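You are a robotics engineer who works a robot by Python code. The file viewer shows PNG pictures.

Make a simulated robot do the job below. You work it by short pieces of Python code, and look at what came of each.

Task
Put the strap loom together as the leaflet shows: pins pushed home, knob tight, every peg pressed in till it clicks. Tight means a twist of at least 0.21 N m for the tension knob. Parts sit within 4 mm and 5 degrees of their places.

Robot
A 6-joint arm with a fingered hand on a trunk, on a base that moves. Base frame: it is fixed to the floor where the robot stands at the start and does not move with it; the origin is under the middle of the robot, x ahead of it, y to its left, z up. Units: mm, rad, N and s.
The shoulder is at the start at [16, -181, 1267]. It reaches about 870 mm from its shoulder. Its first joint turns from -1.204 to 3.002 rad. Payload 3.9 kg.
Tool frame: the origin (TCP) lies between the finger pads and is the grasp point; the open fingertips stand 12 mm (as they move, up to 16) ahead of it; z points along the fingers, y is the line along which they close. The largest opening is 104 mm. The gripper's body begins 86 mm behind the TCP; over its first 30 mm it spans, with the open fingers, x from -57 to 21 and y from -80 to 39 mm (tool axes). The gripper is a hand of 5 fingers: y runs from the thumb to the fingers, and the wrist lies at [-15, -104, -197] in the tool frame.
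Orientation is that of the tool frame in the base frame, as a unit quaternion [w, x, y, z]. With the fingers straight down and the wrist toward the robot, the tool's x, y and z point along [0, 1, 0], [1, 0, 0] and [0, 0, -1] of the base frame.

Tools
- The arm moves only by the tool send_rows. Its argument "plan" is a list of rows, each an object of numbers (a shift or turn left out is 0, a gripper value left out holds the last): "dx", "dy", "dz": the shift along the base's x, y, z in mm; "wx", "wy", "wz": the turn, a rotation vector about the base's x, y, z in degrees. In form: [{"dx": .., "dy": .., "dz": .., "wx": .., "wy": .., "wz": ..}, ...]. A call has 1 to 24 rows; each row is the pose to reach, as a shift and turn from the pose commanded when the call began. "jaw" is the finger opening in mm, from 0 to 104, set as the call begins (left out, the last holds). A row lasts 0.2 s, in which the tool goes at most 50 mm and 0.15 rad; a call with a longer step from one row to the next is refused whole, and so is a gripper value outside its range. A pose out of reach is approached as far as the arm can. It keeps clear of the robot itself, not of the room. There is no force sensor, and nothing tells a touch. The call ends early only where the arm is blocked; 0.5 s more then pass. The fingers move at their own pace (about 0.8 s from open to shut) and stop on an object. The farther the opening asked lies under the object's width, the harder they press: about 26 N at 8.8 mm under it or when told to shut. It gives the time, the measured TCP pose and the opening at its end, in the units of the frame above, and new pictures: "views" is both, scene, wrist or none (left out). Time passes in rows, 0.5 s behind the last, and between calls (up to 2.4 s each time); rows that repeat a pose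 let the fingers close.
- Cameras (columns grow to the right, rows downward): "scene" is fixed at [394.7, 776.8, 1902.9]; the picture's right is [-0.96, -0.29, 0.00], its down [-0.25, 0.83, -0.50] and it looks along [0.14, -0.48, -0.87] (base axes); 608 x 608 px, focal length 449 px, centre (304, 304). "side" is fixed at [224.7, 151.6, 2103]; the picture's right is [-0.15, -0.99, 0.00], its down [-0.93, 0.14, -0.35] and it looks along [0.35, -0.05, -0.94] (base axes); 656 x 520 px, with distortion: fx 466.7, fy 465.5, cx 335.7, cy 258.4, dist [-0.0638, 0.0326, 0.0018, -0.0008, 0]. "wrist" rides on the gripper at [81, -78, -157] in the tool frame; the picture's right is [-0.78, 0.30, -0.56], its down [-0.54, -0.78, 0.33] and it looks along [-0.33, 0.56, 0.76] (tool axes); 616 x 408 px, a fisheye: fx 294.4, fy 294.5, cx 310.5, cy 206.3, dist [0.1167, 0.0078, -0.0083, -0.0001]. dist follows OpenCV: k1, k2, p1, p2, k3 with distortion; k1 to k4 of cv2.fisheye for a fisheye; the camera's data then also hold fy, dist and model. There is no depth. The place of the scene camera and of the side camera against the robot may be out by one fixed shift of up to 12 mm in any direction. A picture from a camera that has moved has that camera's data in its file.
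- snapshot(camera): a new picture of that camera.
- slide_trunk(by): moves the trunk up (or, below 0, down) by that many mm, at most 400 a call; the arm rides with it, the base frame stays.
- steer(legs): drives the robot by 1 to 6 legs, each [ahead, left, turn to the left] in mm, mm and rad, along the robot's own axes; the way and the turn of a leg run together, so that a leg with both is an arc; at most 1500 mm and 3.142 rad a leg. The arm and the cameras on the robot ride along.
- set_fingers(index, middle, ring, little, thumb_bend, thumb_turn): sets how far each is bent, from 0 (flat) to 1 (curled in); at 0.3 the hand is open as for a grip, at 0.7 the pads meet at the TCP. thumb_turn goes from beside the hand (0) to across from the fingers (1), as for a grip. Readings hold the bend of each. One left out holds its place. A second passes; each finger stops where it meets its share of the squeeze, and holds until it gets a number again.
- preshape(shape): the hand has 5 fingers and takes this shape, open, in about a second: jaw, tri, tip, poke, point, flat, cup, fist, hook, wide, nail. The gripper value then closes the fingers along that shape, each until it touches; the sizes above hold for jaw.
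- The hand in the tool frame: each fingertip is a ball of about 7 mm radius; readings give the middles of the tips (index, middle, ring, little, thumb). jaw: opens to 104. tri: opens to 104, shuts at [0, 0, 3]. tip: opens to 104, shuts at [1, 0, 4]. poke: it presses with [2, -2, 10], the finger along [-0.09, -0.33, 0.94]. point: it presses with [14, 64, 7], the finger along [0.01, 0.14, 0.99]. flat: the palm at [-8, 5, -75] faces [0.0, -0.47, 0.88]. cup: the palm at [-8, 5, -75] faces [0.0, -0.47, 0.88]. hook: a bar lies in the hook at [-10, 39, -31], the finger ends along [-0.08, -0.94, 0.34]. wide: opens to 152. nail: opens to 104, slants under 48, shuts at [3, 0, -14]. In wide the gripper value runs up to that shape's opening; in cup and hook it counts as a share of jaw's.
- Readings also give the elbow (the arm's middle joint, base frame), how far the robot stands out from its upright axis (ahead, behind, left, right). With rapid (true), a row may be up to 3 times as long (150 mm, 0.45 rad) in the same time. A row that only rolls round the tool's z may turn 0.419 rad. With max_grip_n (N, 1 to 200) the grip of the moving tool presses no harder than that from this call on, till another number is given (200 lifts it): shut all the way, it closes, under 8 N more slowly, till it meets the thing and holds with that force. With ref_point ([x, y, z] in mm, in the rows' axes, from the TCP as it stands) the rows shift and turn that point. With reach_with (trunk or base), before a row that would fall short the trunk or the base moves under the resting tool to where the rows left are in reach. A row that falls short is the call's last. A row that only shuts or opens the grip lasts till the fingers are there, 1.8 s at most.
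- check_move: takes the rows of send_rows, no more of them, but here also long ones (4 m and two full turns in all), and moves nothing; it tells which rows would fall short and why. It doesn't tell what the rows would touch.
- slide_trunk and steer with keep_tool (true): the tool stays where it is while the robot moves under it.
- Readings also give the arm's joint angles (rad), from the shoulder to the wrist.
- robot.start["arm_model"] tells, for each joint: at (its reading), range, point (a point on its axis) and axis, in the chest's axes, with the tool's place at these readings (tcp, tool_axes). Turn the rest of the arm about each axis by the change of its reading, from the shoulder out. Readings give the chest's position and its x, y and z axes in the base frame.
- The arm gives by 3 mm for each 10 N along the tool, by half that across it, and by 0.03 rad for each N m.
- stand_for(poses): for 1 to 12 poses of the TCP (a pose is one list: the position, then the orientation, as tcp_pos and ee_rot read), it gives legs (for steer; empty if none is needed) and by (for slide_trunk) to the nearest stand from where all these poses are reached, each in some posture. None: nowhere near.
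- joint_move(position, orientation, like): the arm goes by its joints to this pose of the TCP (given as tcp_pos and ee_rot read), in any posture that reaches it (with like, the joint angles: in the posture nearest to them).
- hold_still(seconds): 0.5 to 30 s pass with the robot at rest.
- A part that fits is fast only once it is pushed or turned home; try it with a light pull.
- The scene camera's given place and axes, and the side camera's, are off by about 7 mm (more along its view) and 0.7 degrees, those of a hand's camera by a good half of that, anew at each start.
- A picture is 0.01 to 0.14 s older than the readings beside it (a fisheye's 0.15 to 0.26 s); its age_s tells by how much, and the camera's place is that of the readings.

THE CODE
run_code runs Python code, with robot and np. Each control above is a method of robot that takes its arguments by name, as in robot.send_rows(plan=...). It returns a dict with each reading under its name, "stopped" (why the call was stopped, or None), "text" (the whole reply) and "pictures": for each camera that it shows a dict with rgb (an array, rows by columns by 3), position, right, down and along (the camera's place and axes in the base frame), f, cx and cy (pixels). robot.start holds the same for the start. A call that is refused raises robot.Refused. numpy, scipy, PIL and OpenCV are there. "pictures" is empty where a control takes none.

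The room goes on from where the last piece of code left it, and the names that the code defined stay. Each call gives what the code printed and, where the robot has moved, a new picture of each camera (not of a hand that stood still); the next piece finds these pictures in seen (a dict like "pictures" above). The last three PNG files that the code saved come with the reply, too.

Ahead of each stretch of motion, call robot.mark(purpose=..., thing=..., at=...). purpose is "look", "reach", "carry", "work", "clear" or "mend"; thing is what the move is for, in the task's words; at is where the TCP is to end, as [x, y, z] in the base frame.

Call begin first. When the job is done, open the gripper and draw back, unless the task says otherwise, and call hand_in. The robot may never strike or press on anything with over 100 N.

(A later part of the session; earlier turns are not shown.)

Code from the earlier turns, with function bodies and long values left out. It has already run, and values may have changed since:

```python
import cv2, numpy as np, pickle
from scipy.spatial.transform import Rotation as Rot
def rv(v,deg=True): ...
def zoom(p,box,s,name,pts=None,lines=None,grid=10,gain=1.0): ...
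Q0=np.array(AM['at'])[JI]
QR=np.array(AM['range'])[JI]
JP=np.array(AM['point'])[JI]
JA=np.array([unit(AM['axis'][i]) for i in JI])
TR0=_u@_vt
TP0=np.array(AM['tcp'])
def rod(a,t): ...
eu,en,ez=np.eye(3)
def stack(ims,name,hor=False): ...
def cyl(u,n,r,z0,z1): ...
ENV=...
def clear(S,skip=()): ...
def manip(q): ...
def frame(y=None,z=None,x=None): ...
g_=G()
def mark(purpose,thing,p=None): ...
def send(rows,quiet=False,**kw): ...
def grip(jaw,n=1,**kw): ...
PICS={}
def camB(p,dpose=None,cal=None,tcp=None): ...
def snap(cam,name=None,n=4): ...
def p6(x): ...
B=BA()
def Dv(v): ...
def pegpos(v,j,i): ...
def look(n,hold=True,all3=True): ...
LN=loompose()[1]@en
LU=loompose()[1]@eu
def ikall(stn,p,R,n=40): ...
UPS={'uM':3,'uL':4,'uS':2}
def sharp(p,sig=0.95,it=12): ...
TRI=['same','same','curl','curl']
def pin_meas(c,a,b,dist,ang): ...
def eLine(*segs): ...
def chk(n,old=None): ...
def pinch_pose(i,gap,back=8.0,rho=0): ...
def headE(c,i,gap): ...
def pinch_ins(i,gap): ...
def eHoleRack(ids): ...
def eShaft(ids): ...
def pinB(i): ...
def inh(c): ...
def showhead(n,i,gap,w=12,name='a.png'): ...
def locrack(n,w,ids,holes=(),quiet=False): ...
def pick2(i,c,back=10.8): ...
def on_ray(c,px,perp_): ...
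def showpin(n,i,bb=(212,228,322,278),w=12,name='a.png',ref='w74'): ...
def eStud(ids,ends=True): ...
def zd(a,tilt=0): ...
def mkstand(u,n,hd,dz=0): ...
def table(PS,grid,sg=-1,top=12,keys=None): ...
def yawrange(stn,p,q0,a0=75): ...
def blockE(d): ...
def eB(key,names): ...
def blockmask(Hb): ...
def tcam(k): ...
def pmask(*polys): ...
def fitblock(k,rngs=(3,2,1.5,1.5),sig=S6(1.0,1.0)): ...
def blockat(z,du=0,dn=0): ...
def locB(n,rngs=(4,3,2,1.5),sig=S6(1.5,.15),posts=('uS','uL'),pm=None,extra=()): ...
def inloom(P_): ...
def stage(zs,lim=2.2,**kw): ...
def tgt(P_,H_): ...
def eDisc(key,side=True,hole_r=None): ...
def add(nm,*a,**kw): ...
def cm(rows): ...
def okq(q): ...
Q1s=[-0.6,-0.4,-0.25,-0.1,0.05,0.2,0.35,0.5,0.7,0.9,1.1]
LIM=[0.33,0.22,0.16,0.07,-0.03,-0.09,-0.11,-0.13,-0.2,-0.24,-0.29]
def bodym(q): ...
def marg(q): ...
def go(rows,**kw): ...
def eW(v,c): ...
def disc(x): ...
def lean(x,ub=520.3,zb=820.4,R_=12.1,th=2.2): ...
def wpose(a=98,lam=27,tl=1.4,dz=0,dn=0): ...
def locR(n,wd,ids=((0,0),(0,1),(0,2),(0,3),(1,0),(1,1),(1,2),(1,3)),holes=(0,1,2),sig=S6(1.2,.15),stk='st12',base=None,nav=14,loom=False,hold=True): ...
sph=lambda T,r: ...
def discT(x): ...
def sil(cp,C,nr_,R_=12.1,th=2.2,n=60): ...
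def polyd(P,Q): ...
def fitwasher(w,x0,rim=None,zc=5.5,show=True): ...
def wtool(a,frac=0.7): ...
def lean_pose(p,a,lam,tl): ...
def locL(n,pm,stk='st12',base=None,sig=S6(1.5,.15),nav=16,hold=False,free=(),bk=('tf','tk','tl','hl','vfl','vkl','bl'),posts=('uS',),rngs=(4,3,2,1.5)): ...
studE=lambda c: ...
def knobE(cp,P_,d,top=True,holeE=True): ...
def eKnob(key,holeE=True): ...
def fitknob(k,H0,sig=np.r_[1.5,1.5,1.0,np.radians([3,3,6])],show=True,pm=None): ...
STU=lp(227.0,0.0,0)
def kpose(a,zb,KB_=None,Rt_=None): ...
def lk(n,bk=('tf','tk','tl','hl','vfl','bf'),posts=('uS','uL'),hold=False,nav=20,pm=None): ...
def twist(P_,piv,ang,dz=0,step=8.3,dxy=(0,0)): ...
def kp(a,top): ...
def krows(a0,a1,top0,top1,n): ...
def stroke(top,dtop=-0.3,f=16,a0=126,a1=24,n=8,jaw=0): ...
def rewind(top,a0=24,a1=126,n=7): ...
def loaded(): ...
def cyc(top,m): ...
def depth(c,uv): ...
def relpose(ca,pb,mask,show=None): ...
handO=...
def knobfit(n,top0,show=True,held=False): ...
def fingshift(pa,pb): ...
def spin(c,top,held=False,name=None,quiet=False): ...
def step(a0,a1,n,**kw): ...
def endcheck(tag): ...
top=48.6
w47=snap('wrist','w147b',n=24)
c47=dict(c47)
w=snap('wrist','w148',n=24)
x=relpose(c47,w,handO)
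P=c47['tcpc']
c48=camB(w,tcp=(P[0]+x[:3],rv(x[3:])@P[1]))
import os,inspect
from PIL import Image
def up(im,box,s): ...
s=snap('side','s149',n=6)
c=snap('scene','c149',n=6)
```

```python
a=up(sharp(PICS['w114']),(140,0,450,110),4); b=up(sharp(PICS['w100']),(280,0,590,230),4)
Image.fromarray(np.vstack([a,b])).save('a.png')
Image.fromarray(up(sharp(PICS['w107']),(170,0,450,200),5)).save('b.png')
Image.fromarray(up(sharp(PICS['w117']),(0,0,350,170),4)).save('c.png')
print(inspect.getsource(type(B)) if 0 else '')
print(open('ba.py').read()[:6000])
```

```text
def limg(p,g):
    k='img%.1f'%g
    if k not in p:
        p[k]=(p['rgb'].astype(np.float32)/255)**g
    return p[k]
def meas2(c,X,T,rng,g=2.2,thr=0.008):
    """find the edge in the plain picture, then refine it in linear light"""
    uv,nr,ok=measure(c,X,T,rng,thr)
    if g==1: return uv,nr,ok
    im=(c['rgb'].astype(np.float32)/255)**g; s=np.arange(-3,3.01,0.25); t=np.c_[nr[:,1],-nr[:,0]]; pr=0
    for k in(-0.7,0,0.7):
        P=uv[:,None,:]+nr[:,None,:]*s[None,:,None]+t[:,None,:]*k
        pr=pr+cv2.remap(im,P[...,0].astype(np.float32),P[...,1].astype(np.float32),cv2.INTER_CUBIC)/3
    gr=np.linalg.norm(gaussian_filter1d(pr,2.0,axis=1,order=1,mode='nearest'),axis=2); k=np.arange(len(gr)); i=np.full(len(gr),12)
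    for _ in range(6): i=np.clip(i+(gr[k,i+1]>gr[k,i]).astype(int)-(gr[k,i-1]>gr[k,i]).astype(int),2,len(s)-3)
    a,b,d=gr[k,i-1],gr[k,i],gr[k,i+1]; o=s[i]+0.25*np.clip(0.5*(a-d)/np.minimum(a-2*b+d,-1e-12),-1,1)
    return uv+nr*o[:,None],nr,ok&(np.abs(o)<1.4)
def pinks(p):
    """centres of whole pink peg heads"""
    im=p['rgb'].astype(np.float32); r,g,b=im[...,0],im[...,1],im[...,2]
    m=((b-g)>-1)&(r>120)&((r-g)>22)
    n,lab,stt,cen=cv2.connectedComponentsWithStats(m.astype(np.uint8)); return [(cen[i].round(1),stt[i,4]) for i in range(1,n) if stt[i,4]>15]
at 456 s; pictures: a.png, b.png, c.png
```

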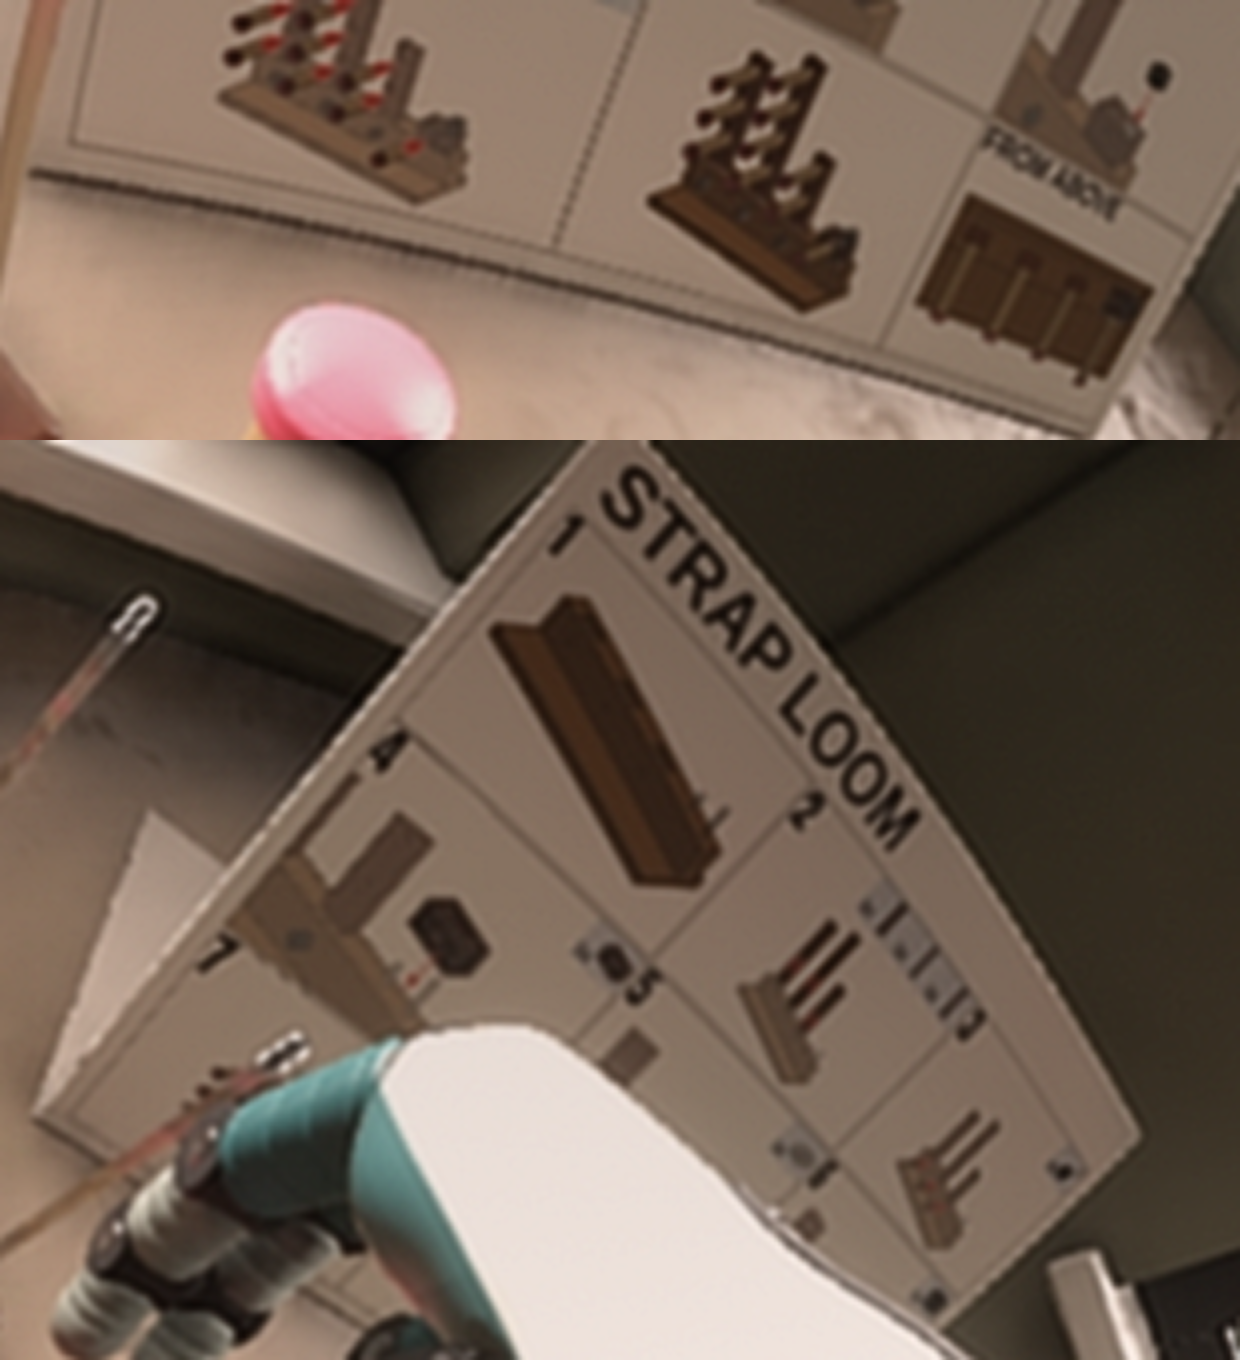

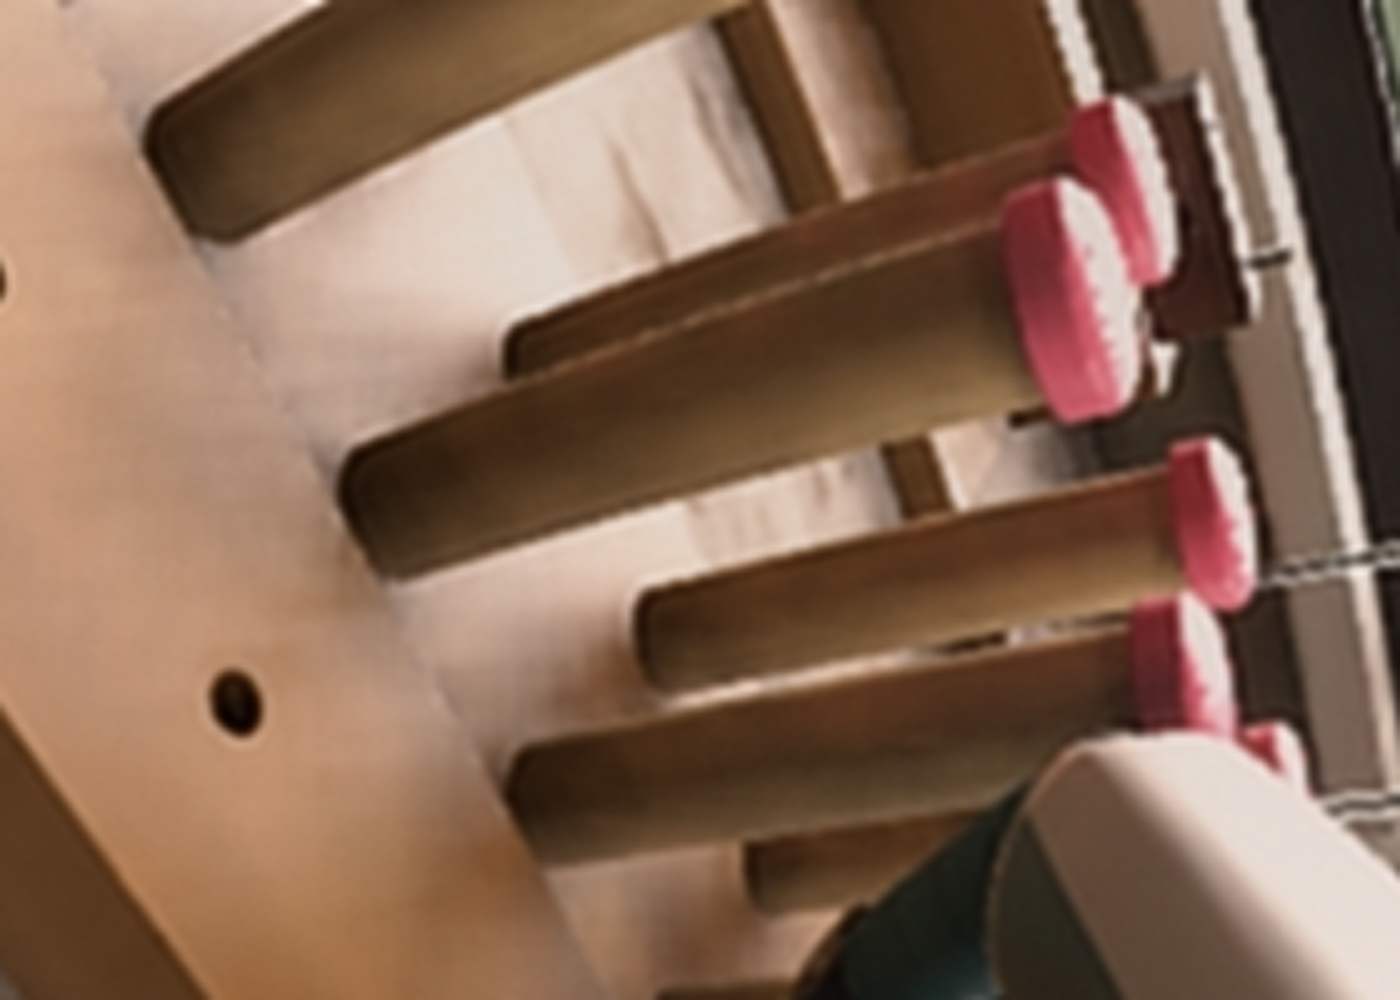

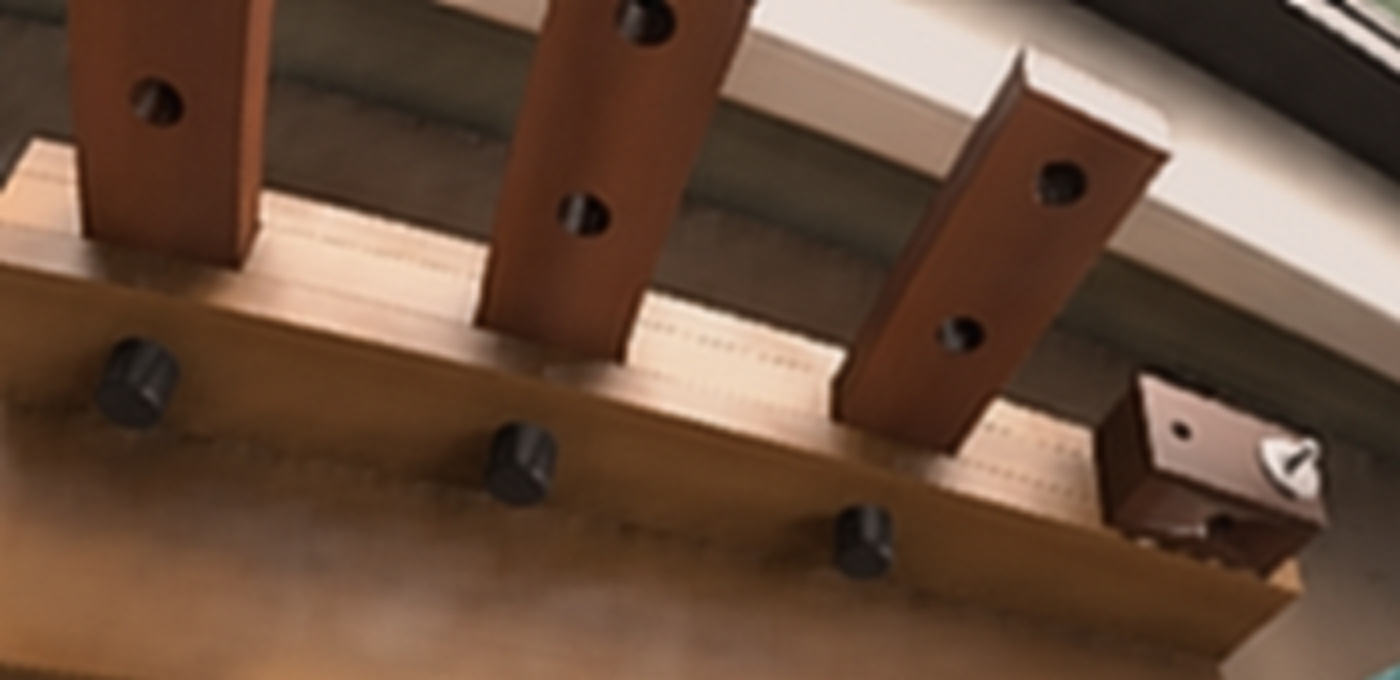

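```python
print(TRI,np.round(g_.r['fingertips'],1) ,g_.r.keys())
print(QR)
ENV['knob']=cyl(STU[0],STU[1],16,882,896)
print(list(ENV))
D_=Dv(B.v)
HOLES={}
for uk,nh in UPS.items():
    P_=p6(B.v[uk])
    for i in range(nh): HOLES[uk[1]+str(i)]=P_[0]+P_[1]@np.array([0,-D_['pt']/2,D_['pbot']+D_['ppin']+55*i])
P_=p6(B.v['BK']); HOLES['B']=P_[0]+P_[1]@np.array([B.v['bd'][7],-B.v['bd'][1],B.v['bd'][5]])
for k,v in HOLES.items(): print(k,v.round(1),inloom(v) if 0 else '')
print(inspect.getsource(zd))
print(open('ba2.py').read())
```

```text
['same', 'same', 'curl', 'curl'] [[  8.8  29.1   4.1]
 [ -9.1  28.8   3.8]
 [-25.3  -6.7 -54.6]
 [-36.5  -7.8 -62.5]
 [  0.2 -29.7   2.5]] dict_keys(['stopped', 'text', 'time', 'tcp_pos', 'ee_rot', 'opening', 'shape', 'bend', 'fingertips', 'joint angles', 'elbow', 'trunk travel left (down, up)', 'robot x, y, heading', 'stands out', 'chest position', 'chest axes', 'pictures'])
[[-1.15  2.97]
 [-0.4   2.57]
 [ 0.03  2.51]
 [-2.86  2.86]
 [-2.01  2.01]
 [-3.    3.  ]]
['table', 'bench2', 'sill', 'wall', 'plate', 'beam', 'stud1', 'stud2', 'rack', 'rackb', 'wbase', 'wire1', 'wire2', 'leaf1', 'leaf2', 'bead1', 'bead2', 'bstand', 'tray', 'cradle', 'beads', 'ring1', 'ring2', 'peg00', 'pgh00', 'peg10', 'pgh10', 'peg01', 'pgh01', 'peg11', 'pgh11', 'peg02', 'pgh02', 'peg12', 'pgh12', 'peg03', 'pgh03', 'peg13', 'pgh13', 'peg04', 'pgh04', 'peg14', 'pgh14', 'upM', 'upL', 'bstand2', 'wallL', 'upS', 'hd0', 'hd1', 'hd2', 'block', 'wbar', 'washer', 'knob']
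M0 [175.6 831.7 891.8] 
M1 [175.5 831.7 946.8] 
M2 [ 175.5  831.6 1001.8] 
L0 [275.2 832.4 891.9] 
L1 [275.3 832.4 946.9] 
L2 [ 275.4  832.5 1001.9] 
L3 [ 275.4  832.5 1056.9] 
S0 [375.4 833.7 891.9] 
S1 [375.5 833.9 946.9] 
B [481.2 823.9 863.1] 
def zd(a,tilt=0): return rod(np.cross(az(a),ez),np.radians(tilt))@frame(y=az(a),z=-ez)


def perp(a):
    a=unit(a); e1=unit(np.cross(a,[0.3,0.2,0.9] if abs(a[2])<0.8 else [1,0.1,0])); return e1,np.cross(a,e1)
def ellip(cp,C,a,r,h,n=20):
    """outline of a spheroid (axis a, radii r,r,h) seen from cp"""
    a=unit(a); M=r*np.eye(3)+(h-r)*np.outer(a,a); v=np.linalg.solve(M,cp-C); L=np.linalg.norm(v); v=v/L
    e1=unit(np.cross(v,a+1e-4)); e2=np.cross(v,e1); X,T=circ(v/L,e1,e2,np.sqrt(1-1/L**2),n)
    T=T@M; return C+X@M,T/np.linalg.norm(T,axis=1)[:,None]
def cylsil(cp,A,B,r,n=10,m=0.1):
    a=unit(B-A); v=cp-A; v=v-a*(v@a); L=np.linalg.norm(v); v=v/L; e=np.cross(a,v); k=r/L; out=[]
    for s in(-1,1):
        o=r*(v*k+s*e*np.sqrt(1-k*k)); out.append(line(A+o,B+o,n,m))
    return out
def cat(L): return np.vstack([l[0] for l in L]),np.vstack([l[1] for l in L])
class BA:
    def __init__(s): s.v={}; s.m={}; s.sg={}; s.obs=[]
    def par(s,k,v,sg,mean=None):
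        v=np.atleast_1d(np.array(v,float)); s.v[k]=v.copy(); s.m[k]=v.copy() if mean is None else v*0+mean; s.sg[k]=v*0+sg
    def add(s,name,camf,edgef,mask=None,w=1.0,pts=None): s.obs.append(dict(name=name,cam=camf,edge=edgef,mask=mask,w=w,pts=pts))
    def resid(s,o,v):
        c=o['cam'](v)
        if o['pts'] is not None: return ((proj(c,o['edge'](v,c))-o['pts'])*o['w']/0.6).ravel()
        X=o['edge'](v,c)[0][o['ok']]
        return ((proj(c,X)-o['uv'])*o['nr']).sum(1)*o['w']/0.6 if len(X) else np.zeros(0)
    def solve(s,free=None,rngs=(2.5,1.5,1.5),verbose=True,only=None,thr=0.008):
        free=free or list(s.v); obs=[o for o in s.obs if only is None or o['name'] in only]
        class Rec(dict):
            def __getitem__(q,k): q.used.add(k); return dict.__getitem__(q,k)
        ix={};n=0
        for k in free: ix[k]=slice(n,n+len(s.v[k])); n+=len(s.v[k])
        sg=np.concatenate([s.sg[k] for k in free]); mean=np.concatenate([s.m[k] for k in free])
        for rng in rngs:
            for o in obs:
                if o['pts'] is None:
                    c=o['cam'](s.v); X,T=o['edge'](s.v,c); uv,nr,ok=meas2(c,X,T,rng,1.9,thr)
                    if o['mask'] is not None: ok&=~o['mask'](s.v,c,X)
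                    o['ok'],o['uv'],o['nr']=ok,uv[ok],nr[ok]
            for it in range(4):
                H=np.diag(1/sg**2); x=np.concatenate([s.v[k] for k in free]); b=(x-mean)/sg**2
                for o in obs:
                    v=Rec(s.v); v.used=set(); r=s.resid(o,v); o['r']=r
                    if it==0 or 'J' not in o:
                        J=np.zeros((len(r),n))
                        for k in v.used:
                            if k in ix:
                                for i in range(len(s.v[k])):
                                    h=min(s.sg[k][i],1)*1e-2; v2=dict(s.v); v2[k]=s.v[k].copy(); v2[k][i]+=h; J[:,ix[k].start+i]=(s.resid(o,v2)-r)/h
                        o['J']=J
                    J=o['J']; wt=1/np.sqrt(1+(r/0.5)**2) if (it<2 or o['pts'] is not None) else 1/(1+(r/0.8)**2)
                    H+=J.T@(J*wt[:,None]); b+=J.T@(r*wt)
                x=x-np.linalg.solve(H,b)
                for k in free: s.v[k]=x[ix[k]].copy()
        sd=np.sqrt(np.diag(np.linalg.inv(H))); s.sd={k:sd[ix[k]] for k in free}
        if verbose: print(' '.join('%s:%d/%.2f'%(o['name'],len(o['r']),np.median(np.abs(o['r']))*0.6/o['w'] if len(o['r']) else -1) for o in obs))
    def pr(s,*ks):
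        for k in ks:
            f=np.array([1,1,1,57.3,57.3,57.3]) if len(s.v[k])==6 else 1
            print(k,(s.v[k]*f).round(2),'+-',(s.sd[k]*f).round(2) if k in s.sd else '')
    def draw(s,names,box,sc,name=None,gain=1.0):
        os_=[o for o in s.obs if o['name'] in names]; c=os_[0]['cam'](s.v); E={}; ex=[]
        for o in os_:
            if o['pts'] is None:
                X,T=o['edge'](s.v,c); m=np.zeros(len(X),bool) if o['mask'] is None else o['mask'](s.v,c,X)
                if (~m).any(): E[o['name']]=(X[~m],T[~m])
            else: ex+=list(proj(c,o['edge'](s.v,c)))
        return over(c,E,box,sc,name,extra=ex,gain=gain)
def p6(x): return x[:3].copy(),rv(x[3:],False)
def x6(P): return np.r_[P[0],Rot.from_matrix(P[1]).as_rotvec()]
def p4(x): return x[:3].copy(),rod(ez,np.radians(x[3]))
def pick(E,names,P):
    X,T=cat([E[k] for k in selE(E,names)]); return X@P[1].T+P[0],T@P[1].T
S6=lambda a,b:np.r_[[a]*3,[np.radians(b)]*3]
at 456 s; pictures: none, as the robot has not moved
```

```python
import time,itertools
LZ=np.array([0,0,1.])
def RI(roll=0): return rod(LN,np.radians(roll))@frame(y=LU,z=LN)
def insP(h,d,roll=0): return HOLES[h]-LN*d,RI(roll)
def pickP(j,i,a=0,dz=0): p=pegpos(B.v,j,i); return np.r_[p[:2],880+dz],zd(a)
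PEGK=[k for k in ENV if k.startswith(('peg','pgh'))]
def PSET(a,roll):
    PS={}
    for j,i in((0,0),(1,0),(0,4),(1,4)): PS['p%d%d'%(j,i)]=pickP(j,i,a,10)
    for h in('M0','M2','L3','S0','S1','B'): PS['i'+h]=insP(h,100,roll)
    return PS
t0=time.time()
grid=[(u,n,hd,dz) for u in(0,80,160,230) for n in(40,120) for hd in(0,15,30) for dz in(0,)]
for sg in(1,-1):
    PS=PSET(0,0); T=table(PS,grid,sg); print(sg,list(PS))
    T.sort(key=lambda t:-np.minimum(t[1],1).min()-0.01*np.minimum(t[1],1).sum())
    for s_,sc in T[:6]: print(s_,sc.round(2))
print(time.time()-t0)
```

```text
1 ['p00', 'p10', 'p04', 'p14', 'iM0', 'iM2', 'iL3', 'iS0', 'iS1', 'iB']
(0, 40, 0, 0) [ 0.07  0.34 -1.   -1.   -0.43 -0.62  1.22  0.53  0.79 -1.  ]
(0, 120, 15, 0) [ 0.23  0.05 -1.    0.62  0.21  0.69  1.51  1.26  1.47 -1.58]
(0, 40, 15, 0) [-1.   -1.    0.98  0.17  0.2   1.32  1.59  0.95  1.22 -1.58]
(80, 120, 30, 0) [ 0.18  0.46 -1.   -1.    0.21  0.97  1.07  1.45  1.53 -1.58]
(80, 40, 30, 0) [ 0.23  0.04 -1.   -1.    0.2   1.57  1.62  1.4   1.55 -1.58]
(230, 40, 30, 0) [-1.   -1.    0.3   0.66  0.19 -0.17  1.36  1.34  1.51 -1.58]
-1 ['p00', 'p10', 'p04', 'p14', 'iM0', 'iM2', 'iL3', 'iS0', 'iS1', 'iB']
(80, 40, 0, 0) [ 0.12  0.52  1.03  1.43 -1.   -1.   -1.   -0.21  0.7  -1.  ]
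(0, 40, 0, 0) [ 0.63  0.92  1.53  1.08 -1.   -1.   -1.   -1.   -1.   -1.  ]
(0, 120, 0, 0) [ 0.28  0.49  1.07  1.31 -0.78 -1.    0.2  -0.09  0.7  -1.58]
(0, 40, 15, 0) [-1.    0.29  0.85  1.12 -0.77 -1.    0.1  -0.16  0.77 -1.58]
(80, 40, 15, 0) [-1.    0.13  0.72  0.9  -0.74 -1.    0.13 -0.18  0.63 -1.58]
(80, 120, 0, 0) [-0.28 -0.03  0.58  0.83 -1.26 -1.   -1.12 -0.24  0.44 -1.58]
20.109416723251343
at 456 s; pictures: none, as the robot has not moved
```

```python
np.set_printoptions(linewidth=220,suppress=True)
for s_ in[(80,120,20,0),(163.7,122,27.5,0)]:
    stn=mkstand(*s_); print('STAND',s_)
    for k,P_ in PSET(0,0).items():
        if k in('p10','iM2','iS1'): continue
        print(k,' | '.join('%s m%.2f sv%d c%d'%(q.round(2),marg(q),manip(q),clear(stn.arm(q),PEGK if k[0]=='i' else ())[0]) for q in ikall(stn,*P_,n=24)))
```

```text
STAND (80, 120, 20, 0)
p00 [-0.06  0.38  2.09 -0.28 -2.21  1.76] m-0.20 sv-53 c139 | [-1.    2.47  1.92 -1.68  0.95 -0.21] m0.09 sv-71 c163 | [-0.96  2.25  2.32  1.11 -1.2  -2.99] m0.01 sv54 c162 | [-0.06  0.96  2.05 -2.71  2.16 -1.04] m-0.15 sv50 c162
p04 
p14 
iM0 [ 0.18 -0.07  1.08 -1.84 -1.05 -2.76] m0.02 sv-71 c-25 | [ 0.14 -0.12  1.53  1.5   0.99 -0.09] m-0.11 sv61 c6
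iL3 [ 0.1   0.12  1.72 -1.3  -1.02  2.87] m0.13 sv-74 c110 | [ 0.07  0.33  2.11  2.18  1.24 -0.59] m0.40 sv75 c149
iS0 [-0.02  0.34  1.23 -1.5  -0.92 -2.68] m0.32 sv-65 c-10 | [-0.05  0.43  1.65  2.    1.02  0.  ] m0.78 sv69 c43
iB [-0.08  0.54  1.05 -1.5  -0.84 -2.37] m0.63 sv-56 c-44 | [-0.13  0.62  1.48  2.04  0.95  0.28] m0.82 sv63 c-4
STAND (163.7, 122, 27.5, 0)
p00 [-1.    2.48  2.4   1.26 -1.04 -2.75] m0.09 sv53 c162 | [-1.04  2.61  1.99 -1.54  0.89 -0.04] m-0.05 sv-70 c163
p04 
p14 
iM0 [ 0.19 -0.18  1.45  1.42  1.14 -0.06] m-0.19 sv66 c6 | [ 0.24 -0.12  1.   -1.84 -1.21 -2.76] m-0.06 sv-71 c-25
iL3 [ 0.11  0.03  1.72 -1.43 -1.13  2.88] m0.12 sv-83 c109 | [ 0.08  0.16  2.12  1.98  1.29 -0.63] m0.39 sv75 c137
iS0 [-0.05  0.26  1.3  -1.48 -1.07 -2.76] m0.24 sv-75 c-12 | [-0.09  0.35  1.73  1.93  1.17 -0.04] m0.57 sv75 c43
iB [-0.18  0.46  1.2  -1.39 -1.03 -2.52] m0.49 sv-69 c-48 | [-0.22  0.58  1.62  2.06  1.15  0.21] m0.80 sv73 c-4
at 456 s; pictures: none, as the robot has not moved
```

```python
src='''
KS=[np.array([[0,-a[2],a[1]],[a[2],0,-a[0]],[-a[1],a[0],0]]) for a in JA]
def bfk(Q):
    n=len(Q); R=np.tile(np.eye(3),(n,1,1)); t=np.zeros((n,3)); P=[];A=[]
    for i in range(6):
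        P.append(R@JP[i]+t); A.append(R@JA[i]); d=(Q[:,i]-Q0[i])[:,None,None]; Ri=np.eye(3)+np.sin(d)*KS[i]+(1-np.cos(d))*(KS[i]@KS[i])
        t=np.einsum('nij,nj->ni',R,JP[i]-Ri@JP[i])+t; R=R@Ri
    p=R@TP0+t; P=np.stack(P,1); A=np.stack(A,1)
    return p,R@TR0,np.concatenate([np.cross(A,p[:,None]-P),A*200],2).transpose(0,2,1),P
def bik(p,R,Q,it=35):
    Q=np.array(Q,float)
    for i in range(it):
        pp,RR,J,P=bfk(Q); e=np.c_[p-pp,Rot.from_matrix(R@RR.transpose(0,2,1)).as_rotvec()*200]; ne=np.linalg.norm(e,axis=1)
        dq=np.einsum('nji,nj->ni',J,np.linalg.solve(J@J.transpose(0,2,1)+(1+np.minimum(ne,100)*2)[:,None,None]*np.eye(6),e[...,None])[...,0])
        Q=Q+dq*np.minimum(1,0.5/np.maximum(np.abs(dq).max(1),1e-9))[:,None]
    Q=(Q+np.pi)%(2*np.pi)-np.pi; sv=np.linalg.svd(J,compute_uv=False)[:,-1]*np.sign(np.linalg.det(J))
    m=np.minimum(np.minimum(Q-QR[:,0],QR[:,1]-Q).min(1),2*(Q[:,1]-np.interp(Q[:,0],Q1s,LIM)))
    return Q,ne,sv,m,P
def bsolve(stn,PL,seedl):
    L=[stn.loc(*P_) for P_ in PL]; p=np.array([l[0] for l in L]); R=np.array([l[1] for l in L]); k=len(seedl)
    Q,ne,sv,m,P=bik(np.repeat(p,k,0),np.repeat(R,k,0),np.tile(seedl,(len(L),1)))
    zmin=(P[:,2:]@stn.R.T+stn.p)[:,:,2]
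    return Q.reshape(-1,k,6),ne.reshape(-1,k),sv.reshape(-1,k),m.reshape(-1,k),zmin.reshape(-1,k,4)
'''
open('bik.py','w').write(src); exec(src)
AZ=list(range(-180,180,20)); RO=list(range(-40,101,20))
seedl=np.array([[0.1,0.4,1.6,a,b,c] for a,b in((1.8,1.),(-1.5,-1.),(0,-1.2),(2.6,1.3)) for c in(-1.5,1.5)])
for s_ in[(80,120,20,0),(163.7,122,27.5,0),(0,100,10,0)]:
    stn=mkstand(*s_); print('STAND',s_)
    for j,i in((0,0),(1,4)):
        Q,ne,sv,m,z=bsolve(stn,[pickP(j,i,a,10) for a in AZ],seedl)
        for sg in(1,-1):
            sc=np.where((ne<0.3)&(sv*sg>0)&(Q[...,1]<1.6),np.minimum(m/0.3,np.abs(sv)/50),-9); b=sc.argmax(1)
            print((j,i),sg,' '.join('%d:%.1f'%(a,sc[k,b[k]]) for k,a in enumerate(AZ) if sc[k,b[k]]>0))
            k=sc.max(1).argmax(); print('     ',AZ[k],Q[k,b[k]].round(2))
    for h in('M0','L3','S0','B'):
        Q,ne,sv,m,z=bsolve(stn,[insP(h,100,a) for a in RO],seedl)
        for sg in(1,-1):
            sc=np.where((ne<0.3)&(sv*sg>0)&(Q[...,1]<1.6),np.minimum(m/0.3,np.abs(sv)/50),-9); b=sc.argmax(1)
            print(h,sg,' '.join('%d:%.1f(%s z%d)'%(a,sc[k,b[k]],Q[k,b[k],3:].round(1),z[k,b[k]].min()) for k,a in enumerate(RO) if sc[k,b[k]]>0))
```

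```text
STAND (80, 120, 20, 0)
(0, 0) 1 -140:0.9 -120:0.0 20:0.3 40:0.6
      -140 [-0.1   1.13  1.39 -1.42  1.71  1.04]
(0, 0) -1 -140:0.7 -120:0.2 40:0.6
      -140 [-0.19  1.3   1.82  1.9  -1.52 -1.74]
(1, 4) 1 -180:0.5 -160:0.3 -140:0.0 -40:0.3 -20:0.7
      -20 [-0.19  1.36  1.41 -2.29  1.68 -1.  ]
(1, 4) -1 -180:0.5 -160:0.5 -20:0.4
      -180 [-0.12  1.36  1.03  2.1  -1.5  -1.86]
M0 1 40:0.4([ 2.2  1.1 -0. ] z926) 60:0.9([2.6 1.1 0.2] z942)
M0 -1 -40:0.3([-2.3 -1.2 -2.9] z813) -20:0.5([-2.1 -1.1 -2.8] z841) 0:0.1([-1.8 -1.1 -2.8] z876) 100:0.1([-0.2 -0.9 -2.7] z933)
L3 1 -40:1.2([ 1.7  0.9 -0.8] z950) -20:1.4([ 1.9  1.1 -0.7] z950) 0:1.3([ 2.2  1.2 -0.6] z956) 20:1.2([ 2.5  1.4 -0.4] z970) 40:0.2([ 2.8  1.6 -0.1] z995) 80:0.2([-2.8  1.4  0.6] z1073) 100:1.1([-2.5  1.1  0.9] z1124)
L3 -1 -40:0.4([-1.8 -0.9  2.9] z923) -20:0.4([-1.5 -1.   2.9] z925) 0:0.4([-1.3 -1.   2.9] z935) 20:0.4([-1.  -1.1  2.9] z943) 40:0.2([-0.8 -1.3  3. ] z946) 80:0.5([-0.1 -1.5 -2.9] z960) 100:1.0([ 0.2 -1.3 -2.4] z988)
S0 1 -40:1.1([ 1.2  1.  -0. ] z813) -20:1.2([ 1.6  1.  -0. ] z841) 0:1.4([2. 1. 0.] z876) 20:1.6([2.4 1.1 0.1] z902) 40:0.4([2.7 1.1 0.3] z926) 100:0.8([-2.6  0.5  0.8] z964)
S0 -1 -40:1.0([-2.  -1.1 -2.7] z813) -20:1.1([-1.8 -1.  -2.7] z842) 0:1.1([-1.5 -0.9 -2.7] z876) 20:1.0([-1.2 -0.9 -2.7] z902) 40:0.9([-0.8 -0.9 -2.7] z916) 60:1.1([-0.4 -0.9 -2.7] z935) 80:1.6([-0.1 -0.8 -2.5] z958) 100:1.6([ 0.2 -0.6 -2.3] z964)
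B 1 -40:0.8([1.2 1.  0.3] z784) -20:1.0([1.6 1.  0.3] z813) 0:1.3([2.  0.9 0.3] z847) 20:1.4([2.4 0.9 0.4] z873) 40:0.2([2.8 0.9 0.5] z897) 80:0.1([-2.8  0.4  0.8] z930) 100:0.2([-1.4  0.1 -0.4] z935)
B -1 -40:0.9([-2.1 -1.1 -2.4] z784) -20:1.1([-1.8 -1.  -2.4] z813) 0:1.1([-1.5 -0.8 -2.4] z848) 20:1.1([-1.1 -0.8 -2.4] z873) 40:1.0([-0.8 -0.7 -2.4] z897) 60:1.1([-0.4 -0.6 -2.4] z917) 80:1.1([-0.1 -0.5 -2.3] z930) 100:0.7([ 0.3 -0.3 -2.2] z935)
STAND (163.7, 122, 27.5, 0)
(0, 0) 1 -140:0.4 -120:0.7 40:0.4 60:0.5
      -120 [-0.1   1.07  1.56 -1.52  1.8   1.02]
(0, 0) -1 -120:0.7 40:0.4 60:0.3
      -120 [-0.18  1.21  1.98  1.8  -1.64 -1.74]
(1, 4) 1 -140:0.3 -120:0.4 -100:0.1 -80:0.0 -60:0.2 -40:0.5
      -40 [-0.33  1.43  1.45 -1.97  1.78 -0.5 ]
(1, 4) -1 -120:0.4 -100:0.3 -80:0.1
      -120 [-0.27  1.42  1.37  1.93 -1.72 -2.39]
M0 1 60:0.6([2.4 1.2 0.2] z941) 80:0.4([2.8 1.2 0.4] z944)
M0 -1 -40:0.0([-2.2 -1.3 -3. ] z813) -20:0.2([-2.  -1.3 -2.9] z841)
L3 1 -40:0.9([ 1.5  1.  -0.8] z939) -20:1.0([ 1.7  1.1 -0.7] z940) 0:1.3([ 2.   1.3 -0.6] z943) 20:1.1([ 2.2  1.5 -0.5] z951) 40:1.0([ 2.6  1.6 -0.2] z970) 100:0.6([-2.7  1.3  1. ] z1095)
L3 -1 -40:0.8([-1.8 -1.   2.8] z917) -20:0.6([-1.6 -1.1  2.8] z922) 0:0.4([-1.4 -1.1  2.9] z934) 20:0.2([-1.2 -1.2  2.9] z943) 80:0.5([-0.4 -1.5 -2.9] z950) 100:0.9([-0.  -1.5 -2.5] z959)
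S0 1 -40:1.2([ 1.3  1.1 -0.2] z813) -20:1.3([ 1.6  1.1 -0.1] z841) 0:1.5([ 1.9  1.2 -0. ] z876) 20:1.7([2.3 1.2 0.1] z902) 40:0.8([2.6 1.3 0.3] z926)
S0 -1 -40:0.4([-2.  -1.2 -2.9] z813) -20:0.7([-1.7 -1.1 -2.8] z842) 0:0.8([-1.5 -1.1 -2.8] z876) 20:0.9([-1.2 -1.  -2.7] z896) 40:1.0([-0.9 -1.  -2.7] z909) 60:1.3([-0.6 -1.  -2.6] z926) 80:1.6([-0.3 -0.9 -2.4] z947) 100:1.6([-0.  -0.8 -2.1] z964)
B 1 -40:1.1([1.4 1.2 0.1] z784) -20:1.3([1.7 1.1 0.1] z813) 0:1.5([2.1 1.2 0.2] z847) 20:1.5([2.4 1.2 0.4] z873) 40:0.4([2.7 1.1 0.6] z897)
B -1 -40:1.2([-1.9 -1.2 -2.6] z784) -20:1.4([-1.7 -1.1 -2.6] z813) 0:1.4([-1.4 -1.  -2.5] z848) 20:1.4([-1.1 -1.  -2.5] z873) 40:1.3([-0.8 -0.9 -2.4] z897) 60:1.3([-0.5 -0.8 -2.3] z917) 80:1.2([-0.3 -0.7 -2. ] z930) 100:0.5([-0.3 -0.4 -1.4] z935)
STAND (0, 100, 10, 0)
(0, 0) 1 -180:1.1 -160:0.5 20:0.3 40:0.8 60:0.4 160:0.7
      -180 [ 0.09  1.05  1.18 -1.45  1.56  1.37]
(0, 0) -1 -180:0.9 -160:0.6 20:0.5 40:0.9 60:0.3 160:0.4
      40 [-0.2   0.69  2.12  0.05 -1.63  1.3 ]
(1, 4) 1 0:0.5 20:1.1 40:0.7 100:0.5 120:0.6
      20 [ 0.    1.25  1.32 -2.5   1.24 -1.85]
(1, 4) -1 -60:0.3 -40:0.5 -20:0.7 0:1.2 20:1.0 40:0.4 100:0.2 120:0.6 140:0.4
      0 [ 0.2   0.84  1.38  0.18 -1.63  1.57]
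M0 1 -40:0.1([0.8 1.  0.1] z813) 0:0.1([ 1.6  0.8 -0.1] z876) 20:0.4([ 2.   0.9 -0.1] z902) 40:1.0([ 2.4  0.9 -0.1] z926) 60:0.4([2.8 1.  0. ] z946) 100:0.2([-2.8  0.8  0.3] z961)
M0 -1 -40:0.8([-2.4 -1.1 -2.8] z813) -20:0.8([-2.2 -1.  -2.7] z841) 0:0.4([-1.9 -0.9 -2.7] z876) 20:0.1([-1.6 -0.8 -2.7] z899) 80:0.1([-0.4 -0.9 -3. ] z936) 100:0.4([-0.  -0.9 -2.9] z941)
L3 1 -40:1.0([ 1.7  0.7 -0.7] z957) -20:1.3([ 2.   0.9 -0.7] z960) 0:1.5([ 2.3  1.  -0.6] z967) 20:0.9([ 2.6  1.2 -0.5] z980) 80:0.5([-2.7  1.2  0.3] z1051) 100:1.5([-2.4  1.   0.4] z1072)
L3 -1 -20:0.1([-1.6 -0.8  3. ] z932) 0:0.4([-1.2 -0.8  2.9] z942) 20:0.6([-0.9 -1.   2.8] z954) 40:0.5([-0.6 -1.1  2.9] z959) 100:1.0([ 0.4 -1.3 -2.7] z993)
S0 1 -40:0.7([0.9 0.9 0.3] z813) -20:0.8([1.4 0.8 0.1] z842) 0:1.1([2.  0.8 0. ] z876) 20:1.4([ 2.4  0.8 -0. ] z902) 40:0.1([2.8 0.8 0.1] z926) 80:0.9([-2.6  0.6  0.1] z959) 100:0.8([-2.   0.5 -0.2] z964)
S0 -1 -40:0.9([-2.4 -1.  -2.4] z813) -20:1.1([-2.1 -0.8 -2.4] z842) 0:1.0([-1.7 -0.7 -2.5] z876) 20:0.9([-1.2 -0.6 -2.7] z902) 40:0.4([-0.7 -0.6 -2.9] z920) 60:0.1([-0.3 -0.7 -3. ] z938) 80:0.2([ 0.2 -0.7 -2.9] z959) 100:0.5([ 0.6 -0.7 -2.9] z964)
B 1 -20:0.5([1.2 0.7 0.6] z813) 0:0.8([1.8 0.6 0.4] z848) 20:1.0([2.4 0.6 0.2] z873) 60:0.3([-2.8  0.4 -0.1] z917) 80:0.5([-1.9  0.4 -0.6] z930) 100:0.8([-1.4  0.5 -0.9] z935)
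B -1 -20:0.5([-2.3 -0.9 -2. ] z813) 0:0.8([-1.9 -0.6 -2.1] z848) 20:0.6([-1.5 -0.4 -2.2] z873) 40:0.5([-0.8 -0.4 -2.6] z897) 60:0.1([-0.1 -0.5 -3. ] z917)
at 456 s; pictures: none, as the robot has not moved
```

```python
AZ=list(range(-30,91,15)); RO=[-15,0,15,30]
sdP=np.array([[0.0,1.1,1.6,2.3,1.5,-1.0],[0,0.9,1.9,2.7,1.6,-1.6]]); sdI=np.array([[0.0,0.4,1.6,2.0,1.0,0.0]])
PK=[(0,0),(1,0),(0,2),(0,4),(1,4)]; HK=['M0','M2','L3','S0','B']
PLp=[pickP(j,i,a,15) for j,i in PK for a in AZ]; PLi=[insP(h,100,a) for h in HK for a in RO]
def evalst(s_):
    stn=mkstand(*s_); Q,ne,sv,m,z=bsolve(stn,PLp,sdP)
    sp=np.where((ne<0.3)&(sv>0)&(Q[...,3]>0.5)&(Q[...,4]>0),np.minimum(m/0.3,sv/50),-9).max(1).reshape(len(PK),-1)
    Q,ne,sv,m,z=bsolve(stn,PLi,sdI)
    si=np.where((ne<0.3)&(sv>0)&(Q[...,3]>0.5),np.minimum(m/0.3,sv/50),-9).max(1).reshape(len(HK),-1)
    return sp,si
t0=time.time(); RES={}
for s_ in itertools.product((-40,20,80,140,200),(-60,0,60,120),(-10,5,20,35),(0,80)): RES[s_]=evalst(s_)
print(time.time()-t0)
L=sorted(RES,key=lambda s_:-min(RES[s_][0].max(1).min(),RES[s_][1].max(1).min()))
for s_ in L[:14]:
    sp,si=RES[s_]; print(s_,'pick',sp.max(1).round(1),[AZ[k] for k in sp.argmax(1)],'ins',si.max(1).round(1),[RO[k] for k in si.argmax(1)],'roll0',si[:,1].round(1))
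```

```text
18.00118088722229
(20, 0, 5, 0) pick [ 0.   0.3 -0.1 -0.1  0.1] [0, 0, -30, -30, -15] ins [0.5 0.5 1.5 0.9 0.3] [30, 30, 15, 30, 30] roll0 [-9.   0.   1.2  0.3 -9. ]
(80, 0, 5, 0) pick [ 0.2  0.4 -0.  -0.2  0.1] [15, 15, -15, -30, -15] ins [-0.1 -0.3  1.3  1.   0.7] [15, 30, 30, 30, 30] roll0 [-9.  -0.6  0.7  0.5 -9. ]
(80, -60, 20, 0) pick [-0.4  0.1 -0.8 -0.8 -0.2] [-15, -30, -30, -30, -15] ins [0.6 1.4 1.5 1.  0.4] [30, 30, 15, 30, 30] roll0 [-9.   1.   1.3 -9.  -9. ]
(80, 60, 5, 80) pick [ 0.3  0.5 -0.3 -0.7 -0.2] [0, 0, -30, -30, -30] ins [-0.6 -0.9  0.8  0.8  0.4] [30, 30, 30, 30, 30] roll0 [-9.  -1.2  0.2 -9.  -9. ]
(80, 60, 5, 0) pick [-0.1  0.2 -0.5 -0.9 -0.3] [15, 15, -15, -30, -30] ins [-0.9 -1.1  0.9  1.3  1.1] [30, 30, 30, 30, 30] roll0 [-1.1 -1.5  0.4  0.8  0.6]
(-40, 120, -10, 0) pick [ 0.1  0.4 -0.1 -0.2  0.4] [0, 0, -30, -30, -30] ins [-0.9 -1.1  0.9  0.8  0.4] [30, 30, 15, 15, 15] roll0 [-1.5 -1.6  0.7  0.5  0.2]
(20, 60, -10, 0) pick [0.5 0.7 0.3 0.4 0.5] [15, 15, -15, -30, -15] ins [-1.5 -1.8 -0.   0.9  0.4] [0, 30, 30, 30, 30] roll0 [-1.5 -2.2 -0.5  0.4 -9. ]
(140, 60, 5, 0) pick [ 0.3  0.4 -0.3 -0.6 -0.2] [30, 30, 0, -30, -30] ins [-1.4 -2.  -0.4  1.2  1.1] [0, 30, 30, 30, 30] roll0 [-1.4 -2.2 -0.8  0.6  0.7]
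(20, 120, -10, 80) pick [ 0.7  0.9  0.3 -0.   0.4] [0, 0, -30, -30, -30] ins [-1.7 -2.1 -0.2  0.6  0.2] [30, 30, 30, 30, 30] roll0 [-9.  -2.5 -0.8  0.2 -9. ]
(20, 120, -10, 0) pick [ 0.2  0.5 -0.1 -0.1  0.3] [15, 15, -15, -30, -30] ins [-2.  -2.4 -0.2  1.1  0.6] [30, 30, 30, 30, 30] roll0 [-2.3 -2.9 -0.7  0.6  0.4]
(200, 60, 5, 0) pick [ 0.5  0.6 -0.1 -0.5 -0.2] [45, 30, 15, -15, 0] ins [-1.8 -2.5 -1.5  0.3  1.2] [30, -15, 30, 30, 30] roll0 [-9.  -2.6 -1.9 -0.2  0.8]
(80, 60, -10, 0) pick [0.6 0.7 0.4 0.3 0.6] [30, 30, 0, -15, -30] ins [-2.1 -2.8 -1.2  0.5  0.6] [15, 30, 30, 30, 30] roll0 [-9.  -3.  -1.6 -0.  -9. ]
(200, 120, 5, 80) pick [-0.1  0.5  0.2 -0.6 -0.3] [45, 45, 15, -15, -30] ins [-2.2 -2.8 -2.1 -0.   0.9] [30, -15, 30, 30, 30] roll0 [-9.  -3.1 -2.5 -0.4  0.7]
(80, 120, -10, 80) pick [0.5 0.5 0.4 0.1 0.4] [15, 30, -15, -30, -30] ins [-2.  -3.  -1.5  0.3  0.4] [15, -15, 30, 30, 30] roll0 [-9.  -3.3 -2.  -0.2 -9. ]
at 456 s; pictures: none, as the robot has not moved
```

```python
AZ=list(range(-50,61,10)); RO=[0,10,20]
PK=[(j,i) for i in range(5) for j in(1,0)]; HK=list(HOLES)
# per stand: best pick score for each peg, best insert score for each hole
PLp=[pickP(j,i,a,20) for j,i in PK for a in AZ]; PLi=[insP(h,d,a) for h in HK for a in RO for d in(80,125)]
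sdP=np.array([[0.0,1.1,1.6,2.5,1.6,-1.0]])
def evalst(s_):
    stn=mkstand(*s_); Q,ne,sv,m,z=bsolve(stn,PLi,sdI)
    si=np.where((ne<0.3)&(sv>0)&(Q[...,3]>0.5),np.minimum(m/0.3,sv/50),-9).max(1).reshape(len(HK),-1,2).min(2)
    if si.max(1)[[0,3,7]].max()<0.3: return None
    Q,ne,sv,m,z=bsolve(stn,PLp,sdP)
    sp=np.where((ne<0.3)&(sv>0)&(Q[...,3]>0.5)&(Q[...,4]>0),np.minimum(m/0.3,sv/50),-9).max(1).reshape(len(PK),-1)
    return sp,si
t0=time.time(); RES={}
for s_ in itertools.product((-120,-60,0,60,120,180,240),(-60,0,60,120),(-15,-5,5,15,25),(0,80)):
    r=evalst(s_)
    if r: RES[s_]=r
    if time.time()-t0>100: print('cut',s_); break
print(time.time()-t0)
GR={'M':([0,1,2],3),'L':([3,4,5,6],7),'SB':([7,8,9],10)}
for g,(hs,npk) in GR.items():
    f=lambda s_:min(np.sort(RES[s_][0].max(1))[::-1][npk-1],RES[s_][1].max(1)[hs].min())
    print(g)
    for s_ in sorted(RES,key=lambda s_:-f(s_))[:5]:
        sp,si=RES[s_]; print(s_,'pick',sp.max(1).round(1),[AZ[k] for k in sp.argmax(1)],'ins',si.max(1).round(1),[RO[k] for k in si.argmax(1)])
```

```text
27.930750608444214
M
(0, 0, 5, 0) pick [ 0.3 -0.1  0.4 -0.1  0.4  0.   0.3  0.   0.2 -0. ] [-10, -10, -30, -20, -30, -50, -20, -40, -10, -30] ins [ 0.3  0.3  0.4  0.6  1.   1.3  1.3  0.4  0.9 -9. ] [20, 20, 20, 20, 20, 20, 10, 20, 20, 0]
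(-120, 60, -5, 0) pick [ 0.6  0.   0.5  0.2  0.2  0.3 -0.1 -0.1 -9.  -0.6] [-40, -30, -30, -50, -20, -40, 0, -20, -50, 0] ins [ 0.8  0.9  1.1  0.7  1.   1.1  1.1  0.2  0.6 -9. ] [20, 20, 20, 20, 20, 10, 0, 20, 20, 0]
(-60, 0, 5, 0) pick [ 0.4 -0.1  0.3  0.   0.3  0.1 -0.3  0.1 -9.  -0.5] [-30, -30, -30, -50, -20, -40, 0, -30, -50, -10] ins [ 0.6  1.   1.3  0.6  1.   1.1  1.2 -9.   0.7 -9. ] [20, 20, 20, 20, 20, 10, 10, 0, 20, 0]
(-120, 120, -5, 0) pick [-0.  -0.4  0.1 -0.4  0.1 -0.3  0.2 -0.  -0.3 -0.3] [-30, -30, -50, -50, -40, -50, -30, -50, -10, -30] ins [ 0.7  0.9  1.1  1.   1.1  1.1  1.1  0.7  0.9 -9. ] [20, 20, 20, 20, 10, 0, 0, 20, 10, 0]
(-120, 120, -5, 80) pick [ 0.1 -0.3  0.1 -0.3  0.1 -0.2 -0.3 -0.4 -9.  -0.8] [-50, -40, -40, -50, -30, -50, -10, -30, -50, -10] ins [ 0.5  0.7  0.8  0.5  0.8  1.1  1.2 -9.   0.6 -9. ] [20, 20, 20, 20, 20, 20, 10, 0, 20, 0]
L
(-60, 120, -15, 0) pick [0.6 0.3 0.5 0.2 0.6 0.2 0.6 0.5 0.2 0.5] [0, 0, -10, -10, -30, -30, -30, -50, -20, -40] ins [-1.4 -1.5 -1.6  0.3  0.4  0.5  0.6  0.6  0.7 -9. ] [20, 20, 20, 20, 20, 20, 20, 20, 10, 0]
(-60, 60, -15, 0) pick [ 0.8  0.6  0.9  0.6  0.7  0.7  0.4  0.5 -0.3  0.3] [-10, 0, -20, -10, -10, -30, 0, -20, 20, -10] ins [-1.2 -1.2 -1.3  0.3  0.4  0.5  0.6 -9.   0.6 -9. ] [20, 20, 20, 20, 20, 20, 20, 0, 20, 0]
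(-120, 120, -15, 0) pick [ 0.5  0.1  0.7  0.3  0.5  0.5  0.2  0.2 -0.4  0.3] [-20, -10, -40, -30, -30, -50, -10, -30, 10, -20] ins [-0.3 -0.2 -0.2  0.7  0.8  1.   1.   0.4  0.6 -9. ] [20, 20, 20, 20, 20, 10, 0, 20, 10, 0]
(-60, 60, -5, 0) pick [ 0.4  0.1  0.5  0.   0.5  0.2  0.4  0.2 -0.2  0.3] [-10, -10, -40, -20, -30, -50, -20, -40, 0, -30] ins [-0.2 -0.1 -0.1  0.7  1.   1.1  1.2  0.5  0.9 -9. ] [20, 20, 20, 20, 20, 10, 10, 20, 20, 0]
(0, 60, -5, 0) pick [0.4 0.1 0.4 0.  0.4 0.1 0.5 0.2 0.3 0.2] [0, 10, -10, -10, -20, -20, -30, -40, -20, -40] ins [-1.1 -1.2 -1.3  0.5  0.6  0.7  0.8  0.7  1.  -9. ] [20, 20, 20, 20, 20, 20, 20, 20, 20, 0]
SB
(0, 120, -15, 0) pick [0.7 0.4 0.6 0.3 0.6 0.3 0.5 0.2 0.6 0.4] [10, 10, 0, 0, -10, -10, -30, -20, -30, -40] ins [-2.5 -2.8 -3.1 -0.6 -0.6 -0.7 -0.7  0.7  1.   0.4] [20, 20, 20, 20, 20, 20, 20, 20, 20, 20]
(60, 60, -5, 0) pick [0.6 0.4 0.4 0.2 0.4 0.  0.5 0.  0.5 0.1] [20, 20, 10, 10, -10, 0, -20, -20, -30, -40] ins [-1.9 -2.2 -2.4 -0.5 -0.5 -0.5 -0.5  0.8  1.   0.4] [20, 20, 20, 20, 20, 20, 20, 20, 20, 20]
(180, 0, 5, 0) pick [ 0.8  0.5  0.6  0.3  0.5  0.1  0.4  0.   0.4 -0.1] [30, 30, 20, 20, 10, 10, 0, 0, -40, -10] ins [-9.  -9.  -1.8 -9.  -0.7 -0.8 -0.8  0.5  0.6  0.4] [0, 0, 20, 0, 20, 20, 20, 20, 20, 20]
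(120, 0, 5, 0) pick [ 0.6  0.3  0.4  0.1  0.3  0.   0.4 -0.1  0.4 -0.1] [20, 20, 10, 10, 0, 0, -40, -20, -30, -40] ins [-9.  -1.1 -1.3  0.1  0.   0.1  0.1  0.6  1.   0.2] [0, 20, 20, 20, 20, 20, 20, 20, 20, 20]
(60, 120, -5, 80) pick [ 0.7  0.6  0.5  0.3  0.4  0.1  0.2 -0.2  0.2 -0.3] [10, 10, 0, 0, -20, -20, -40, -40, -50, -50] ins [-2.1 -2.5 -2.9 -0.7 -0.8 -0.8 -0.8  0.6  0.9  0.2] [20, 20, 20, 20, 20, 20, 20, 20, 20, 20]
at 456 s; pictures: none, as the robot has not moved
```

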